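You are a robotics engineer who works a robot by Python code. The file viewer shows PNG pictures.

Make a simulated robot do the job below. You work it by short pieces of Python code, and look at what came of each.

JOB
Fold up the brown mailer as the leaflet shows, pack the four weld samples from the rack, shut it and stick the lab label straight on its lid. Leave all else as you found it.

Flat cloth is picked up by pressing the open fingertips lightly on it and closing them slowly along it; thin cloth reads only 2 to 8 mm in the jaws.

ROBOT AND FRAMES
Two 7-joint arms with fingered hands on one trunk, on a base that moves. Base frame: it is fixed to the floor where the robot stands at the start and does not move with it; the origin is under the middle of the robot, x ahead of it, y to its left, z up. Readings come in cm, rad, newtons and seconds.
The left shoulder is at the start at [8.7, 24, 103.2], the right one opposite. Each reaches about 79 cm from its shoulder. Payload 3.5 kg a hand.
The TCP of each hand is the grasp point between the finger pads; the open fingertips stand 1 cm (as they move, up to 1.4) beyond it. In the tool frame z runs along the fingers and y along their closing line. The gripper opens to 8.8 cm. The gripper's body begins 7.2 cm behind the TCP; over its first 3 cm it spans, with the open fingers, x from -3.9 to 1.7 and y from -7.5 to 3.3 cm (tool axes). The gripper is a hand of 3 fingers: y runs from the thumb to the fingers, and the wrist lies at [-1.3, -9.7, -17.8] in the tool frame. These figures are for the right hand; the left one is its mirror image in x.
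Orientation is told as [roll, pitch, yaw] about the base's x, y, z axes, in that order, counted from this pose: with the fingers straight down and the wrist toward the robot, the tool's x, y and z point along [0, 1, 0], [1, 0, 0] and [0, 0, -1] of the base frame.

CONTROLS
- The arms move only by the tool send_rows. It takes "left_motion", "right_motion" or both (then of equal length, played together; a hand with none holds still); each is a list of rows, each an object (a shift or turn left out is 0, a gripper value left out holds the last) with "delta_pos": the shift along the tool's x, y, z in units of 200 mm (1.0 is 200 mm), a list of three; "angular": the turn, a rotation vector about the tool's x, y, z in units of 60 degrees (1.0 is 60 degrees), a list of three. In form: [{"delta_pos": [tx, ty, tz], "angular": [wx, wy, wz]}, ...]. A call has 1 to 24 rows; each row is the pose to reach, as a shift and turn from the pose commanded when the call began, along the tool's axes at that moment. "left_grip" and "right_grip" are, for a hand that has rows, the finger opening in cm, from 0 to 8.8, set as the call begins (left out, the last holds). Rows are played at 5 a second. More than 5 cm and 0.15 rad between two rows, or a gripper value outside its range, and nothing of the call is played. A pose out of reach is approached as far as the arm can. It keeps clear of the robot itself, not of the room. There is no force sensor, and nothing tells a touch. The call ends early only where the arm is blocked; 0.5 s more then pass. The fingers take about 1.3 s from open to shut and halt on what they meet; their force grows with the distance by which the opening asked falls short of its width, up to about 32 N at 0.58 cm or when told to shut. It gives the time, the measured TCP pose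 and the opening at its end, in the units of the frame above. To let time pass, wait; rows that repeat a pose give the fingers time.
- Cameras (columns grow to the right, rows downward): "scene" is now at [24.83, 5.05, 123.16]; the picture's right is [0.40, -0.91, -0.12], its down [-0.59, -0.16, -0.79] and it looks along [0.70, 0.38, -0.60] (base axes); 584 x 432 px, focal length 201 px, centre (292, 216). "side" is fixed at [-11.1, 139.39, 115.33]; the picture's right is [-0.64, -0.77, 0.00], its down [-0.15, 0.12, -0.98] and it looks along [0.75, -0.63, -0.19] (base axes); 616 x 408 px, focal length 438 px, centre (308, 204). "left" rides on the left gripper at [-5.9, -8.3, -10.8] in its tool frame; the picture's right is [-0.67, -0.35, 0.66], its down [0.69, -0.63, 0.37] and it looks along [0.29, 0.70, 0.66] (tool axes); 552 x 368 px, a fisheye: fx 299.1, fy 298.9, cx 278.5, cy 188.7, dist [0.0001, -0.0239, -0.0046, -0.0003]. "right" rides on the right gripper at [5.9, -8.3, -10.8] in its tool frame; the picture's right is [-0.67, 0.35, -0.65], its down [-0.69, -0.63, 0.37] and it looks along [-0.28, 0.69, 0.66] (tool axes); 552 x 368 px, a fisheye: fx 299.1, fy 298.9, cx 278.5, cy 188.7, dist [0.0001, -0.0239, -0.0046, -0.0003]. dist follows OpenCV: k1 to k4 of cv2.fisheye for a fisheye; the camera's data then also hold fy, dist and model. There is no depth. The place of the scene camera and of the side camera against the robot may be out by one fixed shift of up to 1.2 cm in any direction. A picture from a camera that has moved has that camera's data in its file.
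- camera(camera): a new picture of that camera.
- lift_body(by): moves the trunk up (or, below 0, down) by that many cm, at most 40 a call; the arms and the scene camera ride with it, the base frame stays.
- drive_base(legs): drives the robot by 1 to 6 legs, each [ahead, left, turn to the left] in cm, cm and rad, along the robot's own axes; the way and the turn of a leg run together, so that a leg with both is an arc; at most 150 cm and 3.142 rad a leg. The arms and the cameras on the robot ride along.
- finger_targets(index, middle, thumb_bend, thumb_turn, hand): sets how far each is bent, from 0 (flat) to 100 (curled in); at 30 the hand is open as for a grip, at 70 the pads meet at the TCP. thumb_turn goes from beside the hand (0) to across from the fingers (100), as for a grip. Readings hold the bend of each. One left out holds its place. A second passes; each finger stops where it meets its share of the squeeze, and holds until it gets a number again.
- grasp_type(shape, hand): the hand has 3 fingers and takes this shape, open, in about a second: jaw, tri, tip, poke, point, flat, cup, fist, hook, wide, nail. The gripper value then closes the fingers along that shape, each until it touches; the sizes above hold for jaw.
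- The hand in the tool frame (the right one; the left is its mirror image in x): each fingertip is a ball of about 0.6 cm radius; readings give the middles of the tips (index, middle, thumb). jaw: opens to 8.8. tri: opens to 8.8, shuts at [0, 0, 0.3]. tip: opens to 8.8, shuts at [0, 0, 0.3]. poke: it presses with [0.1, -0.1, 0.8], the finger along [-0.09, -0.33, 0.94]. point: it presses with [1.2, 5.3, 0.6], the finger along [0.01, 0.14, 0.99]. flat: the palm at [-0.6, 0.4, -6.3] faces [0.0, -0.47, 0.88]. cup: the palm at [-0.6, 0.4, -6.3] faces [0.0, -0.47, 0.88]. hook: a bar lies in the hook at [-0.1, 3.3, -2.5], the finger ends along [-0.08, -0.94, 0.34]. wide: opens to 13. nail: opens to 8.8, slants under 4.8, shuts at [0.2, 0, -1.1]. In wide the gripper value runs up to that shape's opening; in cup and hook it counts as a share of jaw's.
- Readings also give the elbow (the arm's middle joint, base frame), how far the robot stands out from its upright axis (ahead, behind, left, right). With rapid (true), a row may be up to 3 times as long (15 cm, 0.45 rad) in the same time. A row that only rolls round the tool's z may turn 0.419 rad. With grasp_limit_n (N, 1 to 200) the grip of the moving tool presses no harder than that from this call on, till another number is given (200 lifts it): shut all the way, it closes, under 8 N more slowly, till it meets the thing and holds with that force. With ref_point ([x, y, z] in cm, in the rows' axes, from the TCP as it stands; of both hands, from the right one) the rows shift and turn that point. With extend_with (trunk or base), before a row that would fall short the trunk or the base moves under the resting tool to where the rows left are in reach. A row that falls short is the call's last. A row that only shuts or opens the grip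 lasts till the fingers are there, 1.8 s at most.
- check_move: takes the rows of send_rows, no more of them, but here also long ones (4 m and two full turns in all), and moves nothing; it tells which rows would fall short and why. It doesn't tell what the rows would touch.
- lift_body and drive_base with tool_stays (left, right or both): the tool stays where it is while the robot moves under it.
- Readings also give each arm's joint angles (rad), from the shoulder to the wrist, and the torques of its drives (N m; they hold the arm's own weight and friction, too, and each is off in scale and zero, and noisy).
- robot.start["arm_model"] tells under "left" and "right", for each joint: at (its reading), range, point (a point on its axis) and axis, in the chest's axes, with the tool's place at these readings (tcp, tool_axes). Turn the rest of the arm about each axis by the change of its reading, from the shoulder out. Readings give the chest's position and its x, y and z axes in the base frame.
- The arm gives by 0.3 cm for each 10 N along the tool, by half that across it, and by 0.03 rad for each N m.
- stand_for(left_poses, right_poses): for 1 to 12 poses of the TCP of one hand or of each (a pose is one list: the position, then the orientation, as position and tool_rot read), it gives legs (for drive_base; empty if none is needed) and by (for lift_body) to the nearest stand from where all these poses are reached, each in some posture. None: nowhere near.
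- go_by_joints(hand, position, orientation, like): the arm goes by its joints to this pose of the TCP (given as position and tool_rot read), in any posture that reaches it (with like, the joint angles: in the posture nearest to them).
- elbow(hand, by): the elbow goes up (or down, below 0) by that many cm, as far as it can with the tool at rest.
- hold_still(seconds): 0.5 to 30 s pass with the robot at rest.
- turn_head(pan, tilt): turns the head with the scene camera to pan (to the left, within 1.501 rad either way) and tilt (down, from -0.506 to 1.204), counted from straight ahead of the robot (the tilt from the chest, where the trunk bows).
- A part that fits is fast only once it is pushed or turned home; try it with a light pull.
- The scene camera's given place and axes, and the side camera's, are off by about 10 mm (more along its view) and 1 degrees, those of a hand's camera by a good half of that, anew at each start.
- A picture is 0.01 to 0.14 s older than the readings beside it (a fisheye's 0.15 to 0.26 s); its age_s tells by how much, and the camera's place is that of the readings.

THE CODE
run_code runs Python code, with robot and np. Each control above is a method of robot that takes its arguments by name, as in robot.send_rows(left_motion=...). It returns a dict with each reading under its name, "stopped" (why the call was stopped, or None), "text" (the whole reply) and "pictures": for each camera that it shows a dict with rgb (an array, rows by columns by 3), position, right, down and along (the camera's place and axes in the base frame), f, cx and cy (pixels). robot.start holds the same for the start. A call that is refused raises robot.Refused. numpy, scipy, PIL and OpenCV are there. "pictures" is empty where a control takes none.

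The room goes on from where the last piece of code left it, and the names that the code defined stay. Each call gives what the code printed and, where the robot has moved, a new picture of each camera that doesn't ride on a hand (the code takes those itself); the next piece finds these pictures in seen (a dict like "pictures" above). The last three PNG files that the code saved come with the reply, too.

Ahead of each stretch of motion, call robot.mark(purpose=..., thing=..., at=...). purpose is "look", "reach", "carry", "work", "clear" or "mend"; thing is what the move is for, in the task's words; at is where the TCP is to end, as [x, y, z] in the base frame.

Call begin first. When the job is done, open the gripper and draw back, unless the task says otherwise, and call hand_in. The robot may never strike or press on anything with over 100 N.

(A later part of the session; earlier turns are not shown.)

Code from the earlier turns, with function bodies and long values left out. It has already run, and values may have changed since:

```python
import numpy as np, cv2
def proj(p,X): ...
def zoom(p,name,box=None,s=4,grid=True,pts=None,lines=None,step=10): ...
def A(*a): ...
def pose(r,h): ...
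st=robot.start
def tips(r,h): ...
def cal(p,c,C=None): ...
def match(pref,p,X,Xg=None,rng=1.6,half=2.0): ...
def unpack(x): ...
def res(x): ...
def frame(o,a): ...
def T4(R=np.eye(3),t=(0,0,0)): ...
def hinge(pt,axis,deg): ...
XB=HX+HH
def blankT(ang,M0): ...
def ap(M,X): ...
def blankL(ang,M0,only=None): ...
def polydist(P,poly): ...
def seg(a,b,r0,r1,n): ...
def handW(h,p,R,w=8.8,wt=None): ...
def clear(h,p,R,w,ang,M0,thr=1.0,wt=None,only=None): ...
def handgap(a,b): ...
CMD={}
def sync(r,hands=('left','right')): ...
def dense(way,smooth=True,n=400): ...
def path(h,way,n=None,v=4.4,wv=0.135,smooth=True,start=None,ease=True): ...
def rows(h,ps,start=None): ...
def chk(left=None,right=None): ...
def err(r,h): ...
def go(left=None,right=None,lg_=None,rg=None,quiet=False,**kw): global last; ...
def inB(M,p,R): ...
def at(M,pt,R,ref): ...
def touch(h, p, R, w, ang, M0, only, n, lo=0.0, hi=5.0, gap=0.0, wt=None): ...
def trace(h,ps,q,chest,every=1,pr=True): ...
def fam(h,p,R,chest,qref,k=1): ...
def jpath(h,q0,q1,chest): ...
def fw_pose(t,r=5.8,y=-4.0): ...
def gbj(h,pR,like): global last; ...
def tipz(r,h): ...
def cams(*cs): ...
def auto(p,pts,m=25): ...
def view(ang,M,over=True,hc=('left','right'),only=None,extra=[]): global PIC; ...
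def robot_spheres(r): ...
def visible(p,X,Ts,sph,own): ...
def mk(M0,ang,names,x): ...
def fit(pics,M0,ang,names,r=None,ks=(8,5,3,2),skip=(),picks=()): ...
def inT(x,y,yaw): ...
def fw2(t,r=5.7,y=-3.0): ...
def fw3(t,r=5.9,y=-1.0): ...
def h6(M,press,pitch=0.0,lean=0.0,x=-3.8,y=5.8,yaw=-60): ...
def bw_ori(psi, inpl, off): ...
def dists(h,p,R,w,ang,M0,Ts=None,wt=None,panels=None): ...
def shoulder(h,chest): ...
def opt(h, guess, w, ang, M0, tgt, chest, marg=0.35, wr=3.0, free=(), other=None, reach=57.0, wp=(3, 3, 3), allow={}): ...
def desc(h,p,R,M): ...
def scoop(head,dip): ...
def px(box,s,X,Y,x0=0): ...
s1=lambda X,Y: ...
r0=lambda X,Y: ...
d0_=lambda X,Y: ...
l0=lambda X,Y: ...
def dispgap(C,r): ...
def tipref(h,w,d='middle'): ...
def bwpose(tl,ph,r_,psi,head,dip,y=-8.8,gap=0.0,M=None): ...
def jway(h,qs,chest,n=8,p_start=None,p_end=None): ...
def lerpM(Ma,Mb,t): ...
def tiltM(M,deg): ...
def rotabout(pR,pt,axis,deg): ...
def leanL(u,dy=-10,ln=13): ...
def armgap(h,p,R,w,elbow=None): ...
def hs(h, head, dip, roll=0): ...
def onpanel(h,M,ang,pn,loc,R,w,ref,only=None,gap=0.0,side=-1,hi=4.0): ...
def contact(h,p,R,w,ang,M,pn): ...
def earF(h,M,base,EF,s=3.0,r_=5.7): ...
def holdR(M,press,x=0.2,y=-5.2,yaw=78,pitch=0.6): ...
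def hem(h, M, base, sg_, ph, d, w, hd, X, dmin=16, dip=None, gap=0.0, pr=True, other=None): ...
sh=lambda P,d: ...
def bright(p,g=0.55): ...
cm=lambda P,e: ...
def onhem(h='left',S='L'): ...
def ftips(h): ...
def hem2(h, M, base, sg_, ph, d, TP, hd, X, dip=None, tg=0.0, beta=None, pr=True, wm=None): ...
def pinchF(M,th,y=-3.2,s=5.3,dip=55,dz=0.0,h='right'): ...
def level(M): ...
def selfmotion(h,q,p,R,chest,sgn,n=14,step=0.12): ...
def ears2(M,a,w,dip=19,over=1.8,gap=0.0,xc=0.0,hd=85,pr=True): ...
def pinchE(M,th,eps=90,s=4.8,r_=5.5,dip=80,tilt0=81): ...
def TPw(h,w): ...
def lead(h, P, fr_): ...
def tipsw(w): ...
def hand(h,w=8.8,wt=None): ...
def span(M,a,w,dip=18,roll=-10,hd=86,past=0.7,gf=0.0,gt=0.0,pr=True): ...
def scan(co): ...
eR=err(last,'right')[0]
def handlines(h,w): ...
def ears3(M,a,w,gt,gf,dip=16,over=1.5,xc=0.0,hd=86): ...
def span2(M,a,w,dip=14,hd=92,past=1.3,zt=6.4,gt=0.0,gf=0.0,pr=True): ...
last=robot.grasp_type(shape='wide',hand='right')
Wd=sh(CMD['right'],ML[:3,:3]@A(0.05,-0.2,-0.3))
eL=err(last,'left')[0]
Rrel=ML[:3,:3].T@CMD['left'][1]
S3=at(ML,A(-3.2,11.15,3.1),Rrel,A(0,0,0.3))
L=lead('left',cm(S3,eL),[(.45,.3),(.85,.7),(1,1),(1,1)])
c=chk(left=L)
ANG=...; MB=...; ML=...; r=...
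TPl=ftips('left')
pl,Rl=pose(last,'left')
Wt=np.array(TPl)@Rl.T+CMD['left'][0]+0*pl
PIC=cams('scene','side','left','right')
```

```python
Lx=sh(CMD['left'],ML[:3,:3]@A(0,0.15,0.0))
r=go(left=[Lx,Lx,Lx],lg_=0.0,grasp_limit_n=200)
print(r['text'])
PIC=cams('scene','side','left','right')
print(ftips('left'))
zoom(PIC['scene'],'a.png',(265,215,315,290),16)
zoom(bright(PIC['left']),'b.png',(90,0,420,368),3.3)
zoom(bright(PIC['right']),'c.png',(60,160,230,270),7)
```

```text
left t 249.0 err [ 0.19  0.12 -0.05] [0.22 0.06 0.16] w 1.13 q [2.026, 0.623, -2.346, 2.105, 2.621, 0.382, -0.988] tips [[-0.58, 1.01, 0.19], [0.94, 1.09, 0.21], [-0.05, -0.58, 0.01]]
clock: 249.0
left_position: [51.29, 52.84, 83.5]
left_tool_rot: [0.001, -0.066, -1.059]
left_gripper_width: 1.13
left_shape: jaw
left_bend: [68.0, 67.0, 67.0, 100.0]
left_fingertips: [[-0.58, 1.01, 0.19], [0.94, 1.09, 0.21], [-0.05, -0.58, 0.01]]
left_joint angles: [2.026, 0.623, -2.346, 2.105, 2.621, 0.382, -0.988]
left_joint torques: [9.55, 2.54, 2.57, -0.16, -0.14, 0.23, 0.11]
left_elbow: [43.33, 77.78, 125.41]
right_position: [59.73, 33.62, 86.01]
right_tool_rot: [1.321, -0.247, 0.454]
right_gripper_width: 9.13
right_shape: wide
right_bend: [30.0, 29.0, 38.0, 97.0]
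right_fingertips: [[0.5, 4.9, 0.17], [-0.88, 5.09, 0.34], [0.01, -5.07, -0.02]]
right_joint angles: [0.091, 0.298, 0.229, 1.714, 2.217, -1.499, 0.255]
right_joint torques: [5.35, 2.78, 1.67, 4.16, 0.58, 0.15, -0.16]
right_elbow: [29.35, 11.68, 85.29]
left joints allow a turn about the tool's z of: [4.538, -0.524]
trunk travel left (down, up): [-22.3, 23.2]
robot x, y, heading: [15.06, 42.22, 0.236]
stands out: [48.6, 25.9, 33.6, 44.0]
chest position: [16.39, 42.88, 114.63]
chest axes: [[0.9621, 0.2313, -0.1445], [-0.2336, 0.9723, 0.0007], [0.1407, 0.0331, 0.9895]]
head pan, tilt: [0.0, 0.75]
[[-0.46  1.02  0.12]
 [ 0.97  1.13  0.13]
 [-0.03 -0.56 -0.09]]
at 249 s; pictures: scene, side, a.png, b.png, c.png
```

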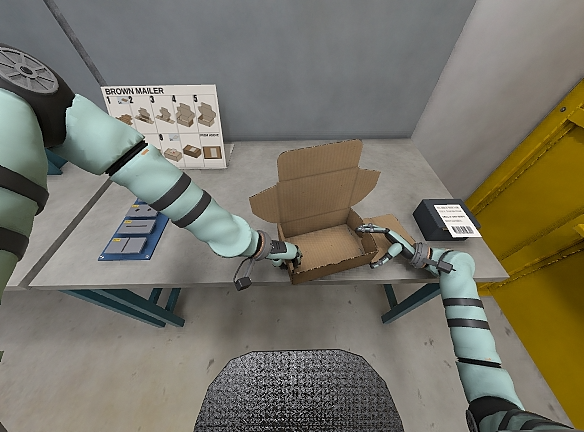

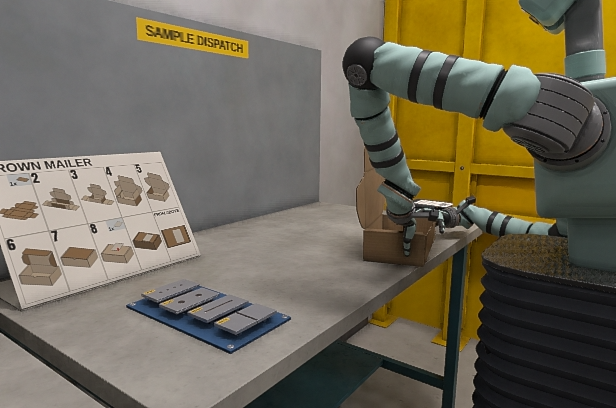

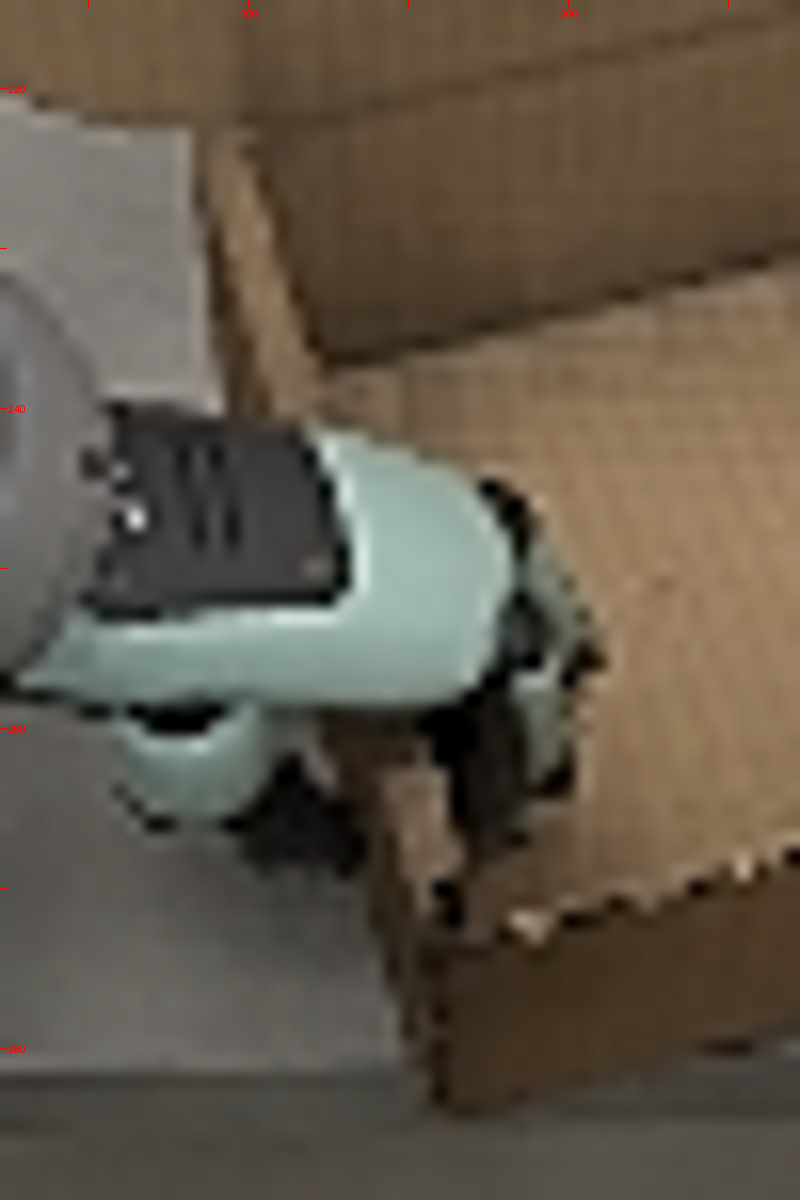

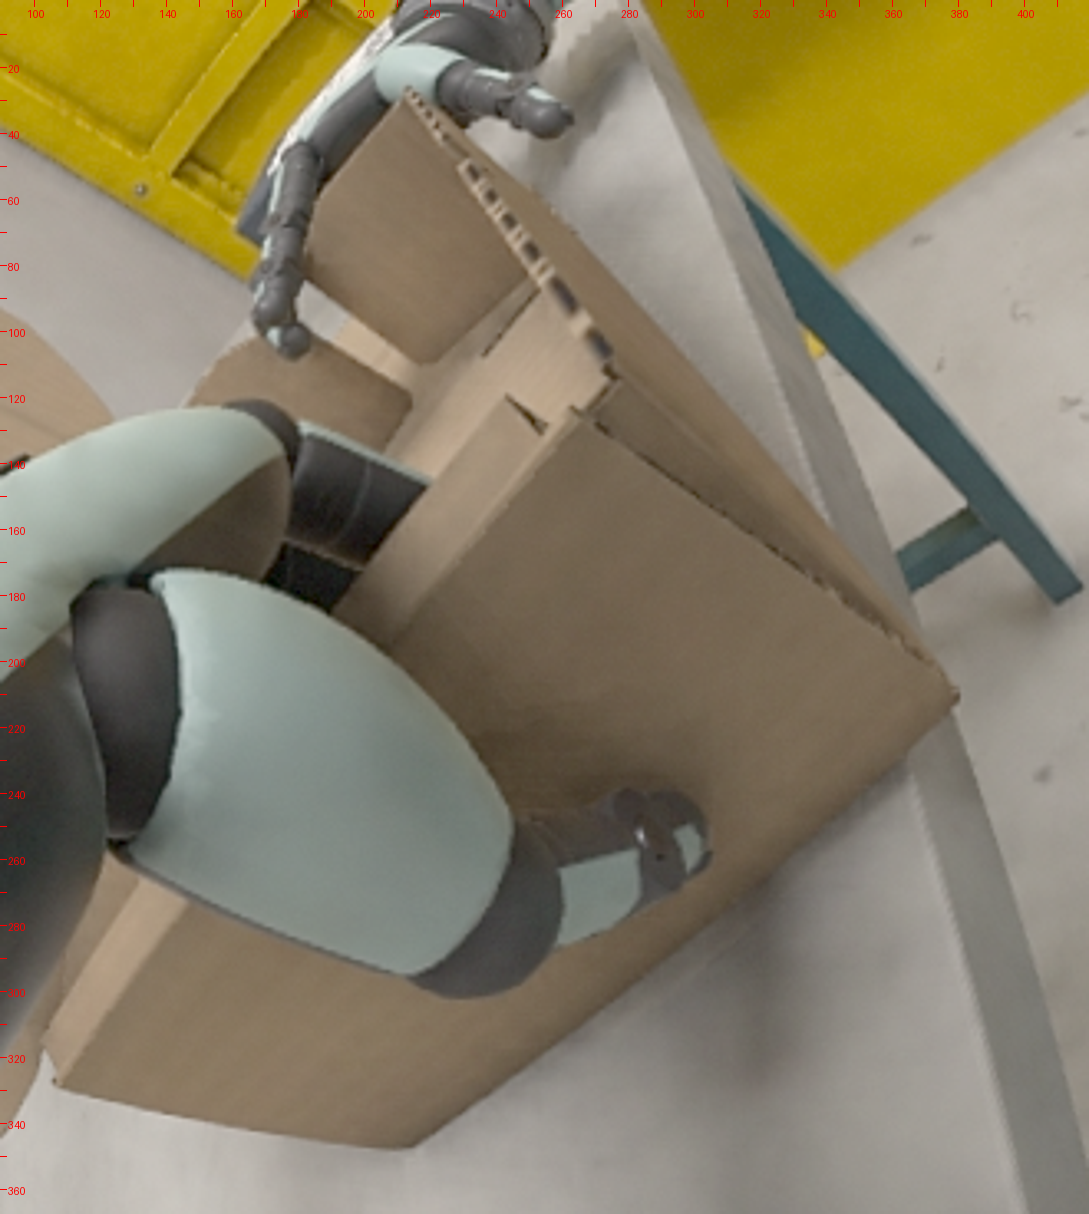

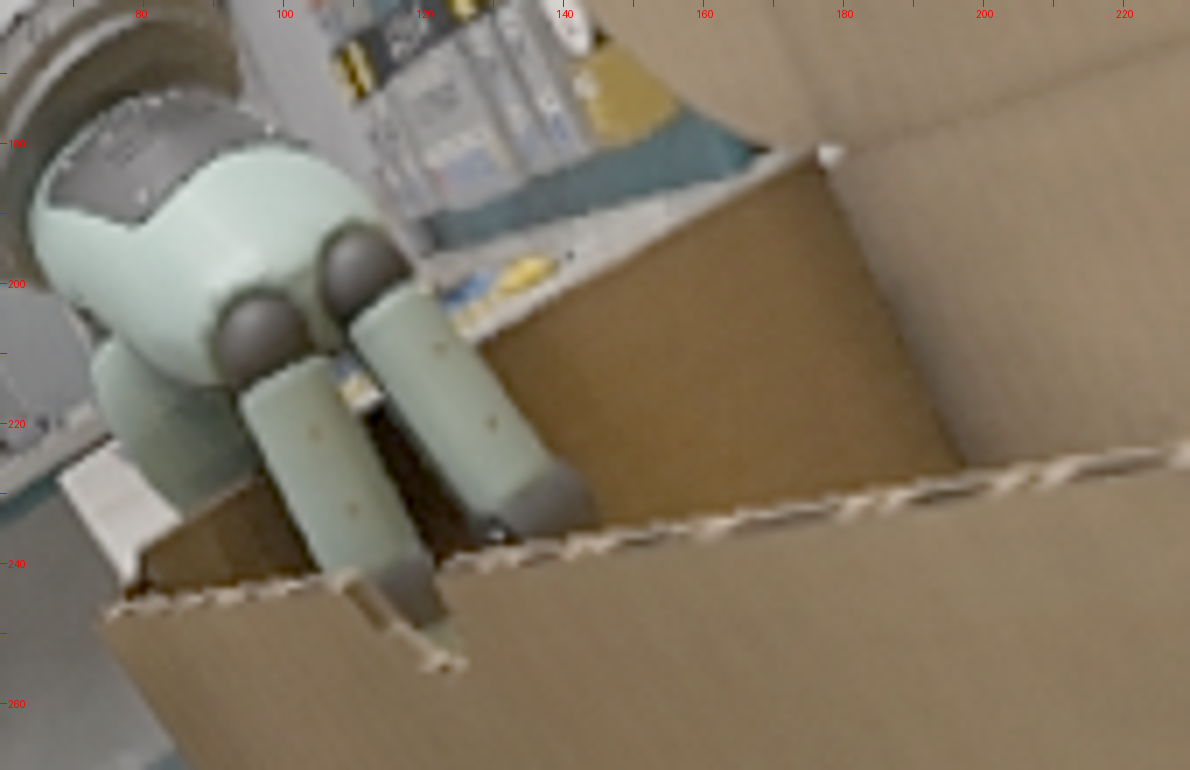

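```python
print([k for k in r if k not in st])
MB,ANG=fit(PIC,MB,dict(ANG,bL=85,iL=93,sL=90),['x','y','yaw','front','back','eBR','eFR','sL','lid'],ks=(6,4,3,2)); ML=level(MB)
pl,Rl=pose(last,'left'); print(ap(np.linalg.inv(MB),pl),ap(np.linalg.inv(MB),tips(last,'left')).round(2))
for dz in (0,0.5,1,1.5,2,2.3):
    print(dz,clear('left',pl-A(0,0,dz),Rl,0.85,dict(ANG,bL=88,iL=92),MB,1.5))
for b in (60,75,90):
    Ts=blankT(dict(ANG,bL=b,iL=180-b),MB)
    print(b,proj(PIC['left'],ap(Ts['bL'],[[-7.2,20.05,-.1],[-7.2,19.4,-.1]])).round(1).tolist(),proj(PIC['right'],ap(Ts['bL'],[[7.2,20.05,-.1],[-7.2,20.05,-.1]])).round(1).tolist())
print(proj(PIC['left'],ap(Ts['sL'],[[-7.55,19.4,.1],[-7.55,19.4,-.1],[-7.55,11.4,-.1]])).round(1).tolist(),proj(PIC['right'],ap(Ts['back'],[[XB,10.35,.1],[XB,11.05,.1]])).round(1).tolist(),proj(PIC['right'],ap(Ts['front'],[[-XB,11.05,0]])).round(1).tolist())
zoom(bright(PIC['left']),'a.png',(225,100,295,150),18)
zoom(bright(PIC['right']),'b.png',(155,168,195,198),28)
zoom(bright(PIC['right']),'c.png',(65,225,105,255),28)
```

```text
["left joints allow a turn about the tool's z of"]
in T [ 8.67 -4.74  0.1 ] rpy [ 0.    0.   14.53] {'front': 85.2, 'back': 89.0, 'eBR': 73.9, 'eFR': 79.8, 'eBL': 89.0, 'eFL': 89.0, 'lid': -1.7, 'sL': 89.6, 'bL': 85.0, 'iL': 93.0} med 0.63
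[-3.33 11.29  3.35] [[-3.88 10.25  3.23]
 [-2.36 10.21  3.21]
 [-3.39 11.86  3.3 ]]
0 {'eFL': (0.2, 'middle'), 'sL': (0.26, 'thumb'), 'bL': (0.84, 'index'), 'iL': (-0.17, 'middle')}
0.5 {'eFL': (0.2, 'middle'), 'sL': (0.27, 'thumb'), 'bL': (0.76, 'index'), 'iL': (-0.18, 'middle')}
1 {'base': (1.43, 'index'), 'eFL': (0.19, 'middle'), 'sL': (0.27, 'thumb'), 'bL': (0.67, 'palm'), 'iL': (-0.18, 'middle'), 'table': (1.49, 'thumb')}
1.5 {'base': (0.93, 'index'), 'eFL': (0.19, 'middle'), 'sL': (0.27, 'thumb'), 'bL': (0.18, 'palm'), 'iL': (-0.18, 'middle'), 'table': (0.99, 'thumb')}
2 {'base': (0.43, 'index'), 'eFL': (-0.01, 'palm'), 'sL': (0.02, 'palm'), 'bL': (-0.32, 'palm'), 'iL': (-0.32, 'palm'), 'table': (0.49, 'thumb')}
2.3 {'base': (0.13, 'index'), 'eFL': (-0.27, 'palm'), 'sL': (-0.28, 'palm'), 'bL': (-0.61, 'palm'), 'iL': (-0.61, 'palm'), 'table': (0.19, 'thumb')}
60 [[255.4, 127.1], [266.5, 139.8]] [[174.2, 181.6], [79.5, 243.1]]
75 [[257.9, 128.1], [266.1, 139.3]] [[175.2, 182.5], [80.5, 244.4]]
90 [[260.9, 129.9], [265.8, 138.9]] [[176.0, 183.6], [81.4, 245.8]]
[[274.1, 131.4], [275.9, 134.2], [383.8, 217.0]] [[179.9, 182.7], [176.7, 183.9]] [[74.8, 251.8]]
at 249 s; pictures: a.png, b.png, c.png
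```

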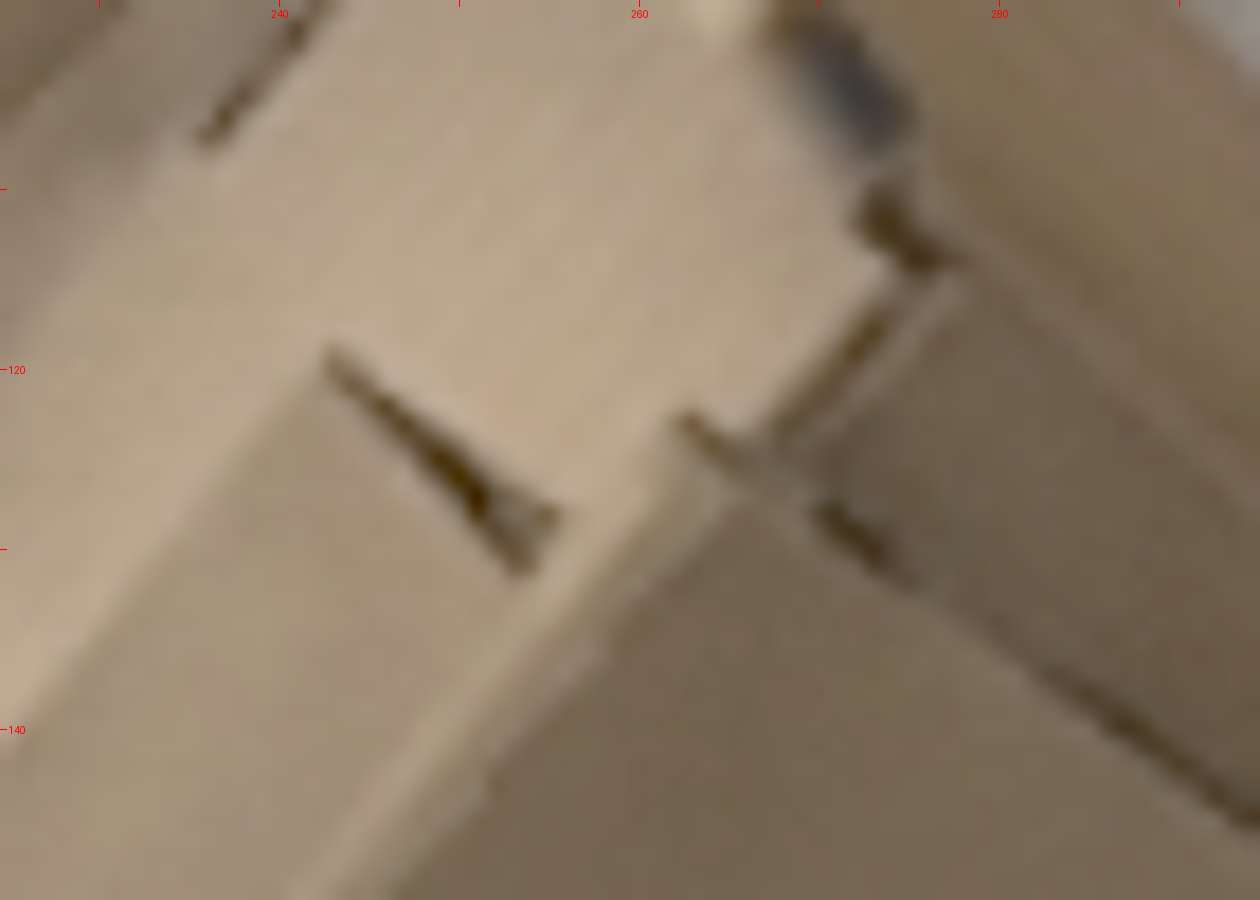

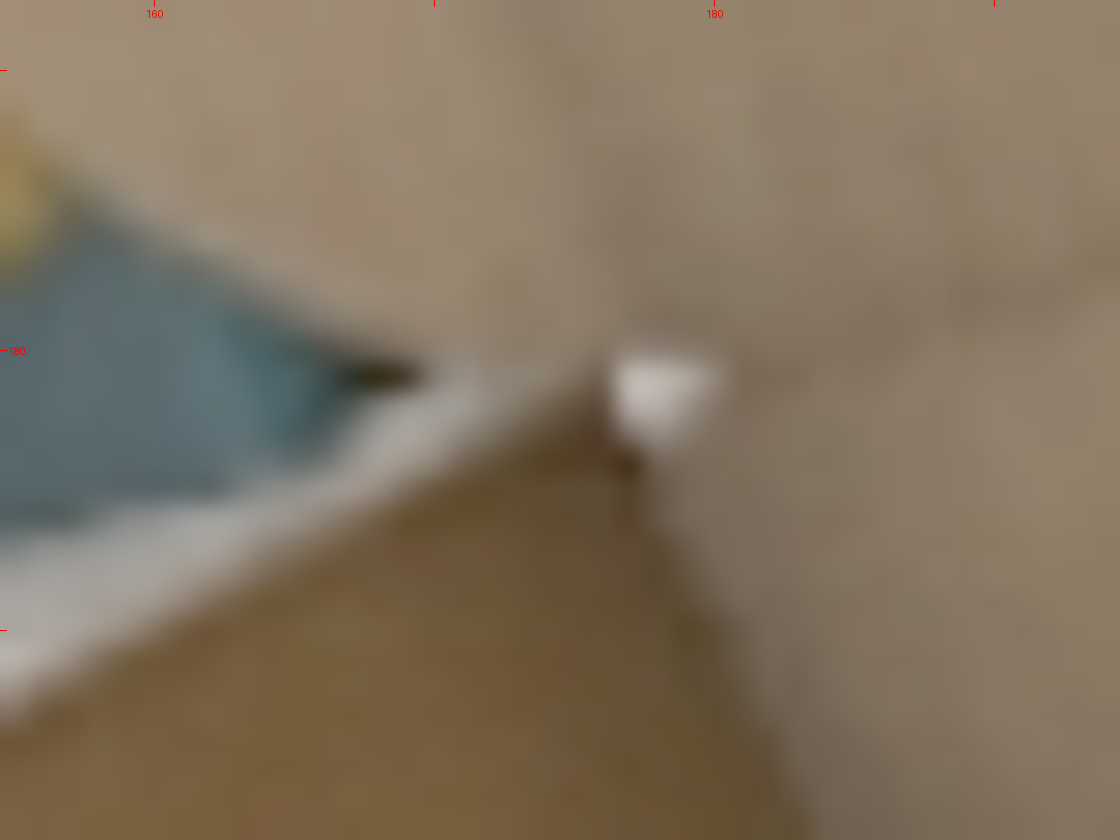

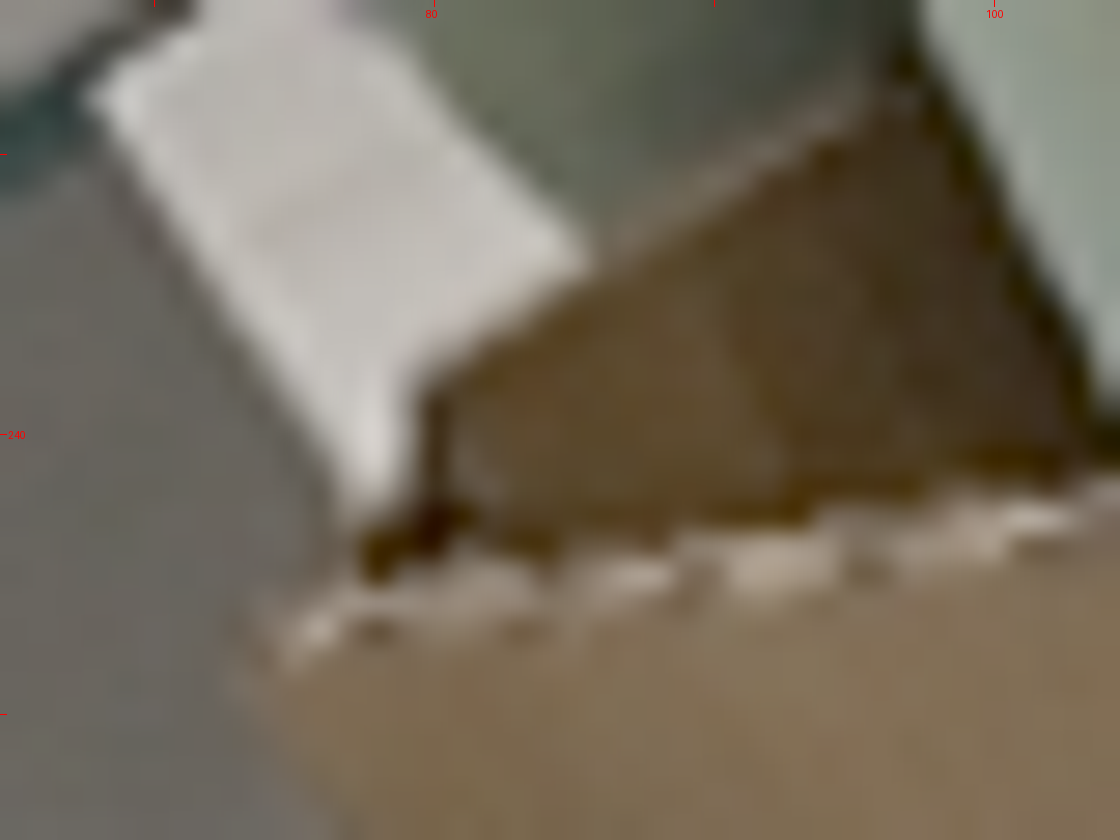

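```python
Lx=CMD['left']; L=[sh(Lx,A(0,0,-d)) for d in (0.1,0.9,1.6,2.0,2.15)]
c=chk(left=L)
if 'every row' in c['text']:
    robot.mark(purpose='work',thing='top of the left hem of the brown mailer, pressed down',at=[float(x) for x in L[-1][0]])
    r=go(left=L,grasp_limit_n=12)
    print(r['left_joint torques'])
    PIC=cams('scene','side','left','right')
    zoom(PIC['scene'],'a.png',(265,215,315,290),16)
    zoom(bright(PIC['left']),'b.png',(90,0,420,368),3.3)
    zoom(bright(PIC['right']),'c.png',(60,160,230,270),7)
```

```text
every row is in reach
left fingertips at the last pose, as now bent (base frame): [[51.2, 51.6, 81.4], [52.5, 52.2, 81.4], [50.8, 53.3, 81.4]]
left t 250.4 err [ 0.05 -0.19  0.49] [0.06 0.1  0.15] w 1.12 q [1.974, 0.6, -2.344, 2.068, 2.594, 0.4, -0.993] tips [[-0.51, 0.9, 0.19], [0.88, 0.98, 0.17], [-0.06, -0.82, 0.16]]
[6.0, 0.55, -0.86, 0.33, 0.17, -0.69, 0.0]
at 250 s; pictures: scene, side, a.png, b.png, c.png
```

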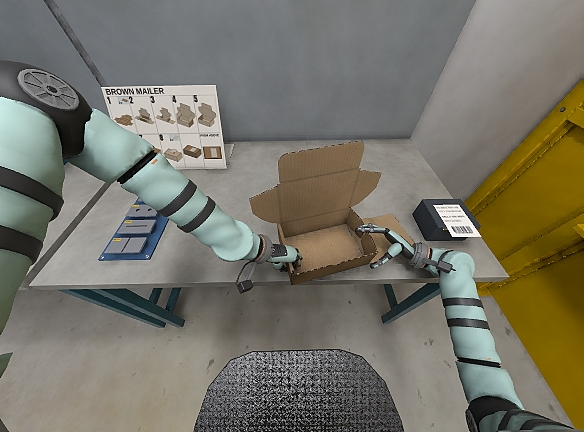

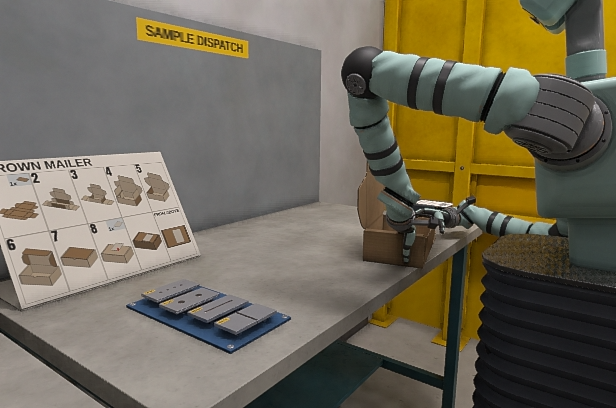

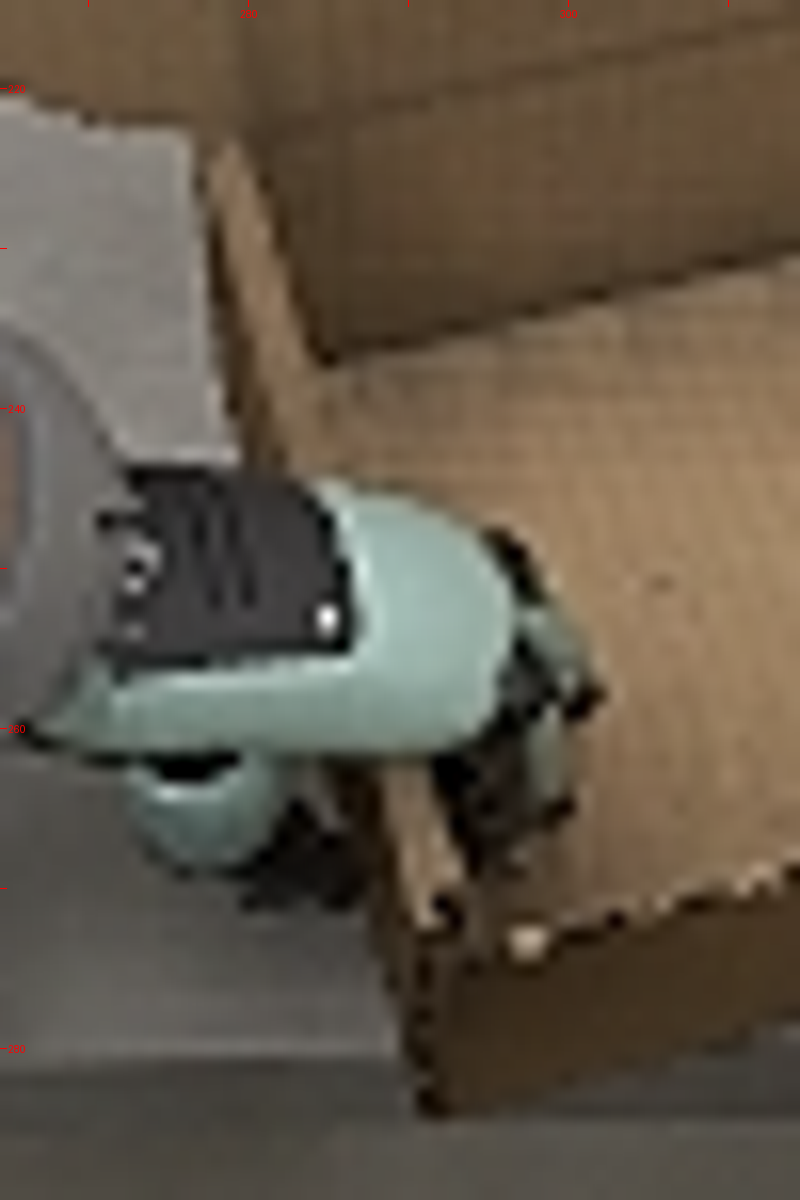

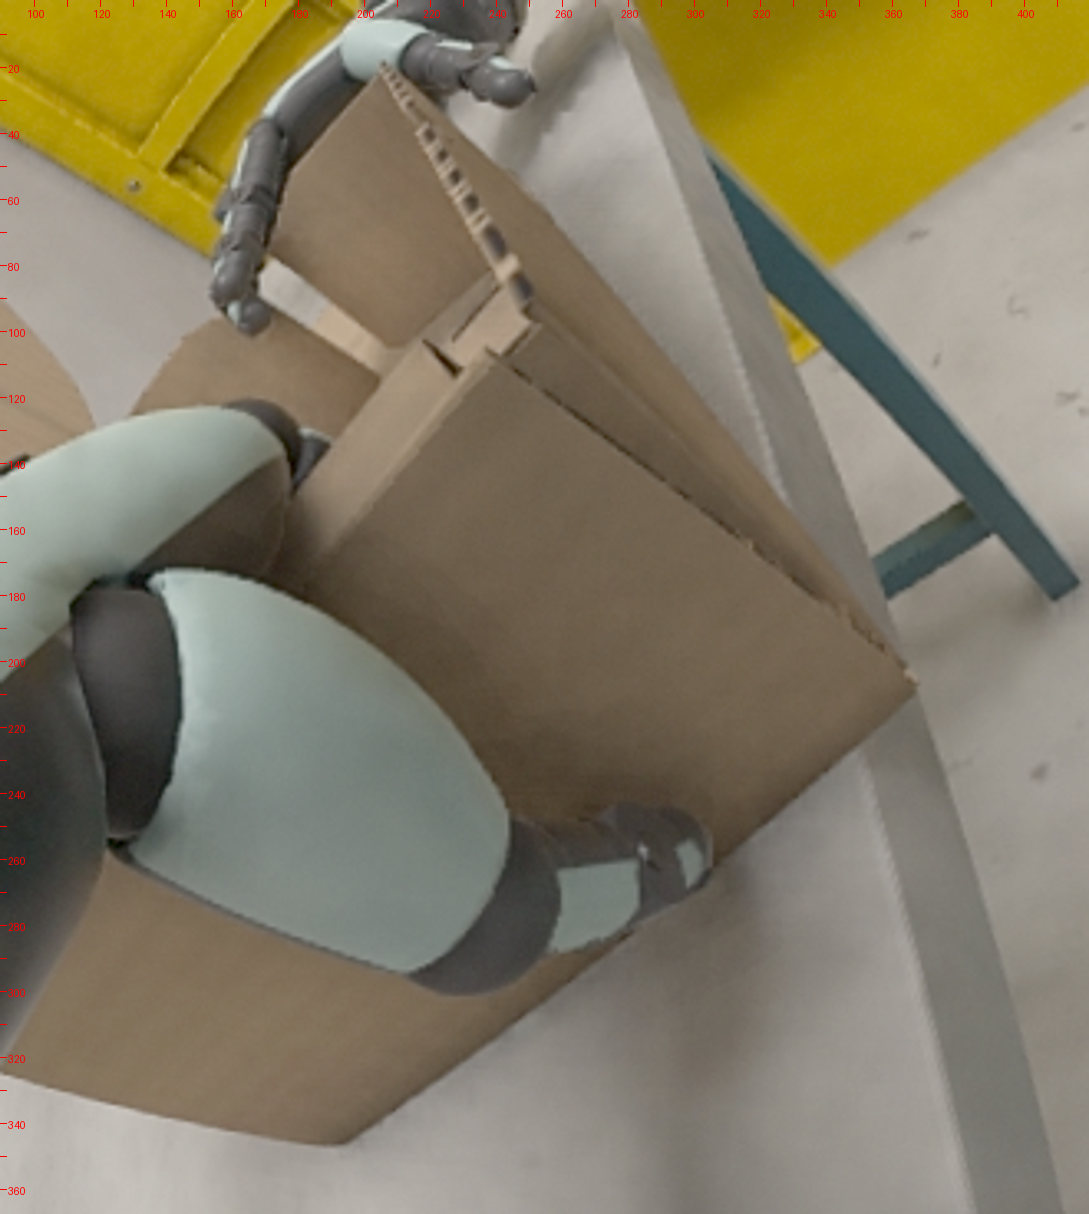

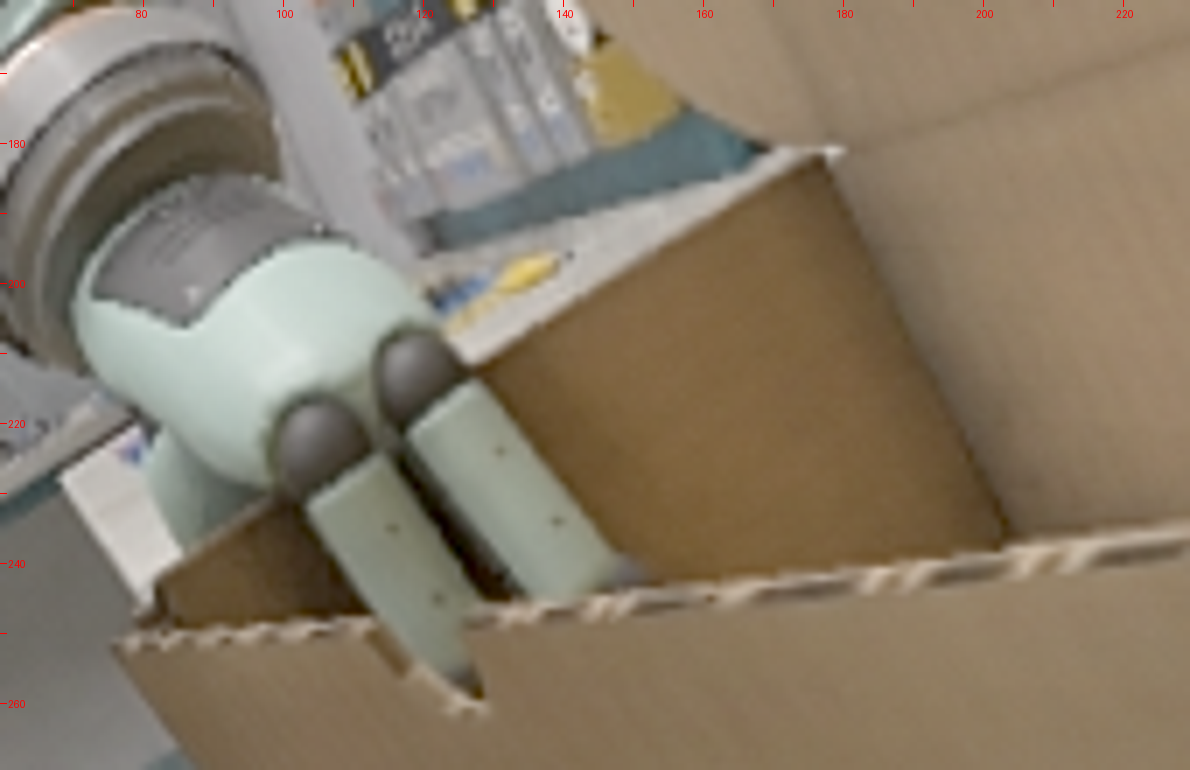

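```python
MB,ANG=fit(PIC,MB,dict(ANG,bL=75,iL=105,sL=90),['x','y','yaw','front','back','eBR','eFR','sL','lid'],ks=(6,4,3,2)); ML=level(MB)
pl,Rl=pose(last,'left'); print(ap(np.linalg.inv(MB),pl),ap(np.linalg.inv(MB),tips(last,'left')).round(2))
for b in (50,60,75,90):
    Ts=blankT(dict(ANG,bL=b,iL=180-b),MB); u=proj(PIC['left'],ap(Ts['bL'],[[-7.2,20.05,-.1],[-7.2,19.4,-.1]]))
    print(b,u.round(1).tolist(),(u[1]-u[0]).round(1),proj(PIC['right'],ap(Ts['bL'],[[7.2,20.05,-.1],[-7.2,20.05,-.1]])).round(1).tolist())
print(proj(PIC['left'],ap(Ts['sL'],[[-7.55,19.4,.1],[-7.55,19.4,-.1],[-7.55,11.4,-.1]])).round(1).tolist(),proj(PIC['right'],ap(Ts['back'],[[XB,10.35,.1],[XB,11.05,.1]])).round(1).tolist(),proj(PIC['right'],ap(Ts['front'],[[-XB,11.05,0]])).round(1).tolist())
zoom(bright(PIC['left']),'a.png',(195,80,265,130),18)
zoom(bright(PIC['right']),'c.png',(65,225,105,255),28)
zoom(PIC['side'],'b.png',(355,215,445,275),14)
```

```text
in T [ 8.62 -4.72  0.1 ] rpy [ 0.    0.   13.84] {'front': 85.3, 'back': 89.4, 'eBR': 74.4, 'eFR': 80.0, 'eBL': 89.0, 'eFL': 89.0, 'lid': -0.2, 'sL': 88.6, 'bL': 75.0, 'iL': 105.0} med 0.57
[-3.68 11.    1.74] [[-4.16 10.08  1.61]
 [-2.77 10.05  1.64]
 [-3.77 11.81  1.52]]
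50 [[210.4, 110.9], [223.3, 125.2]] [12.8 14.3] [[173.1, 180.2], [78.1, 241.2]]
60 [[212.3, 111.2], [223.0, 124.8]] [10.7 13.6] [[173.8, 180.7], [78.7, 241.9]]
75 [[215.6, 112.4], [222.6, 124.2]] [ 7.  11.8] [[174.7, 181.6], [79.6, 243.1]]
90 [[219.5, 114.5], [222.4, 123.8]] [2.9 9.3] [[175.5, 182.7], [80.6, 244.6]]
[[231.9, 115.3], [233.0, 118.3], [366.3, 212.6]] [[179.9, 181.8], [176.6, 182.9]] [[74.4, 250.5]]
at 250 s; pictures: a.png, c.png, b.png
```

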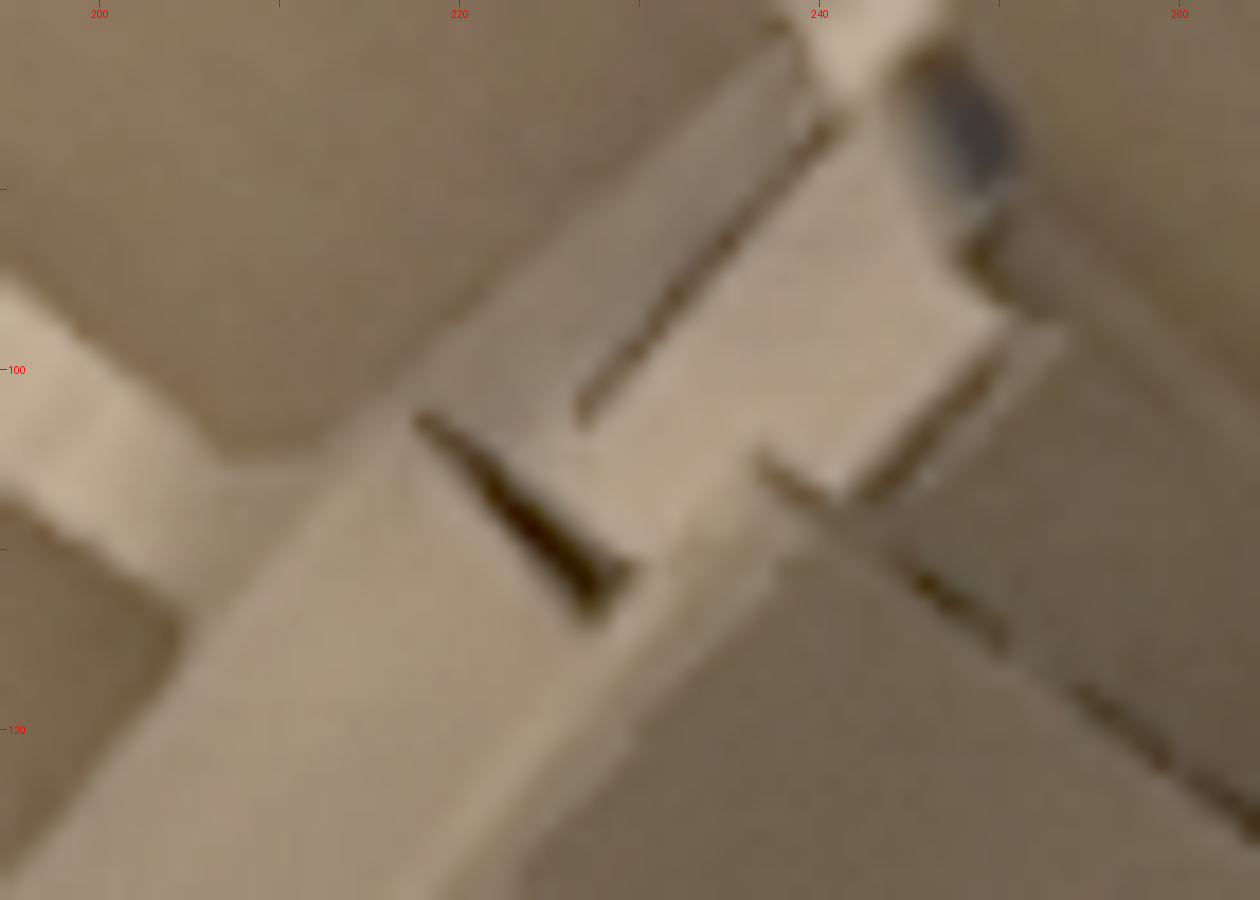

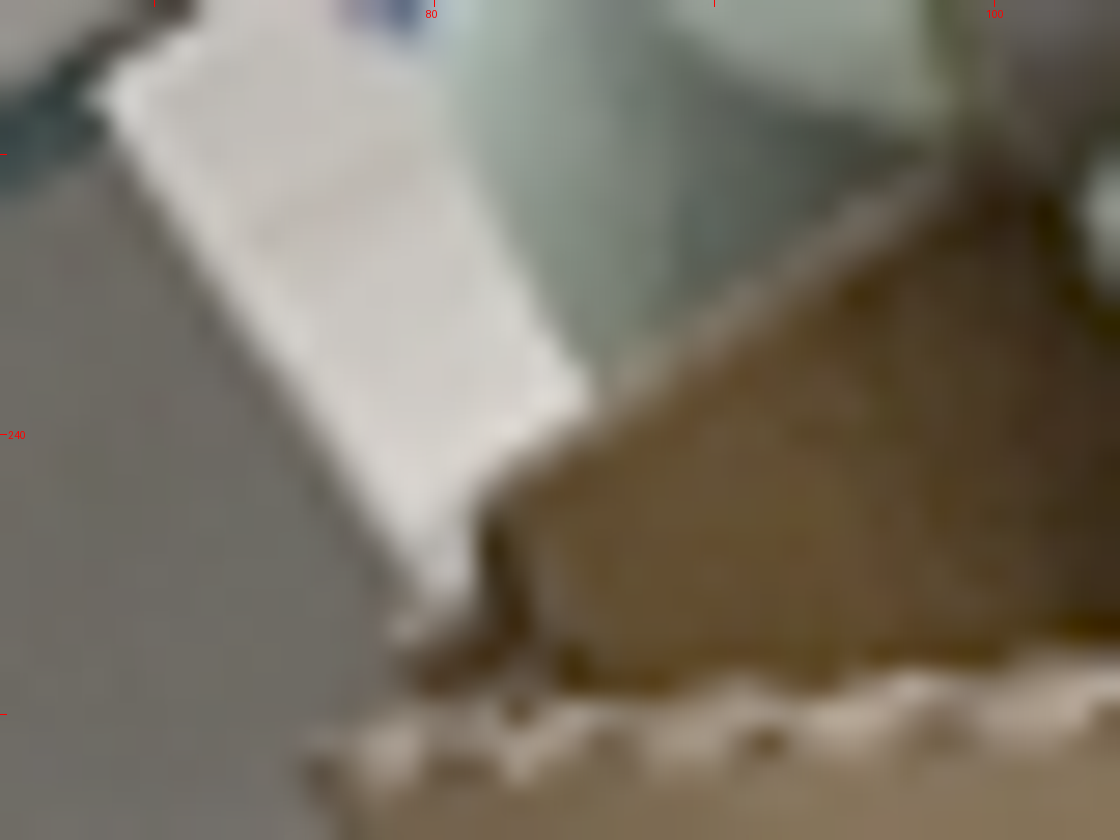

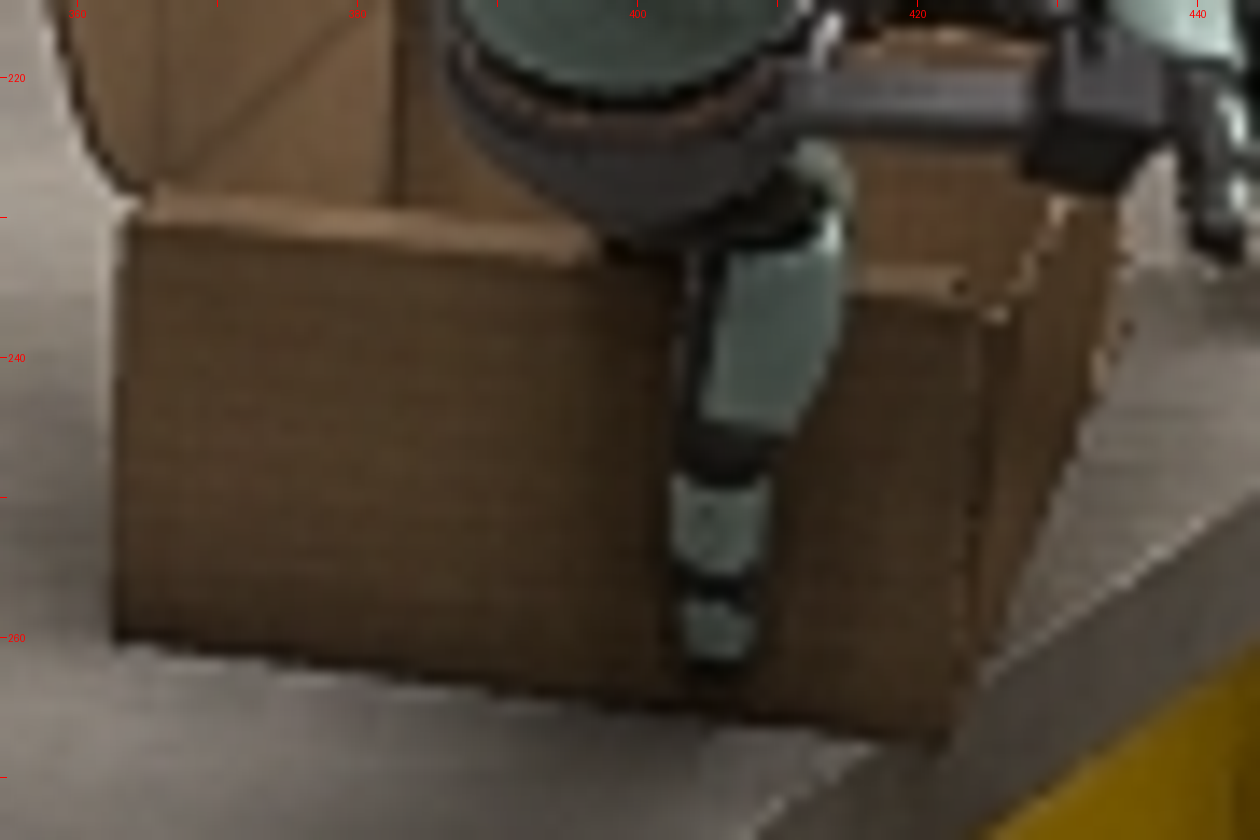

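```python
Lx=CMD['left']; L=[sh(Lx,A(0,0,-d)) for d in (0.3,0.5)]
z0=pose(last,'left')[0][2]
r=go(left=L)
print(r['left_joint torques'],'went down',z0-pose(r,'left')[0][2]); print(r['text'][-300:])
PIC=cams('scene','side','left','right')
zoom(bright(PIC['left']),'a.png',(150,70,270,200),9)
zoom(bright(PIC['right']),'c.png',(60,160,230,270),7)
zoom(PIC['side'],'b.png',(355,215,445,275),14)
```

```text
left t 251.3 err [ 0.21 -0.07  0.73] [0.29 0.16 0.1 ] w 1.3 q [1.969, 0.592, -2.346, 2.059, 2.592, 0.4, -0.993] tips [[-0.49, 0.8, 0.15], [0.88, 1.02, 0.07], [-0.06, -0.82, 0.16]]
[5.33, 1.41, -1.84, 0.28, 0.22, -0.65, -0.14] went down 0.2600000000000051
: [4.538, -0.524]
trunk travel left (down, up): [-22.3, 23.2]
robot x, y, heading: [15.06, 42.22, 0.236]
stands out: [48.6, 25.9, 33.1, 44.0]
chest position: [16.32, 42.82, 114.62]
chest axes: [[0.9623, 0.2313, -0.1431], [-0.2336, 0.9723, 0.001], [0.1393, 0.0325, 0.9897]]
head pan, tilt: [0.0, 0.75]
at 251 s; pictures: scene, side, a.png, c.png, b.png
```

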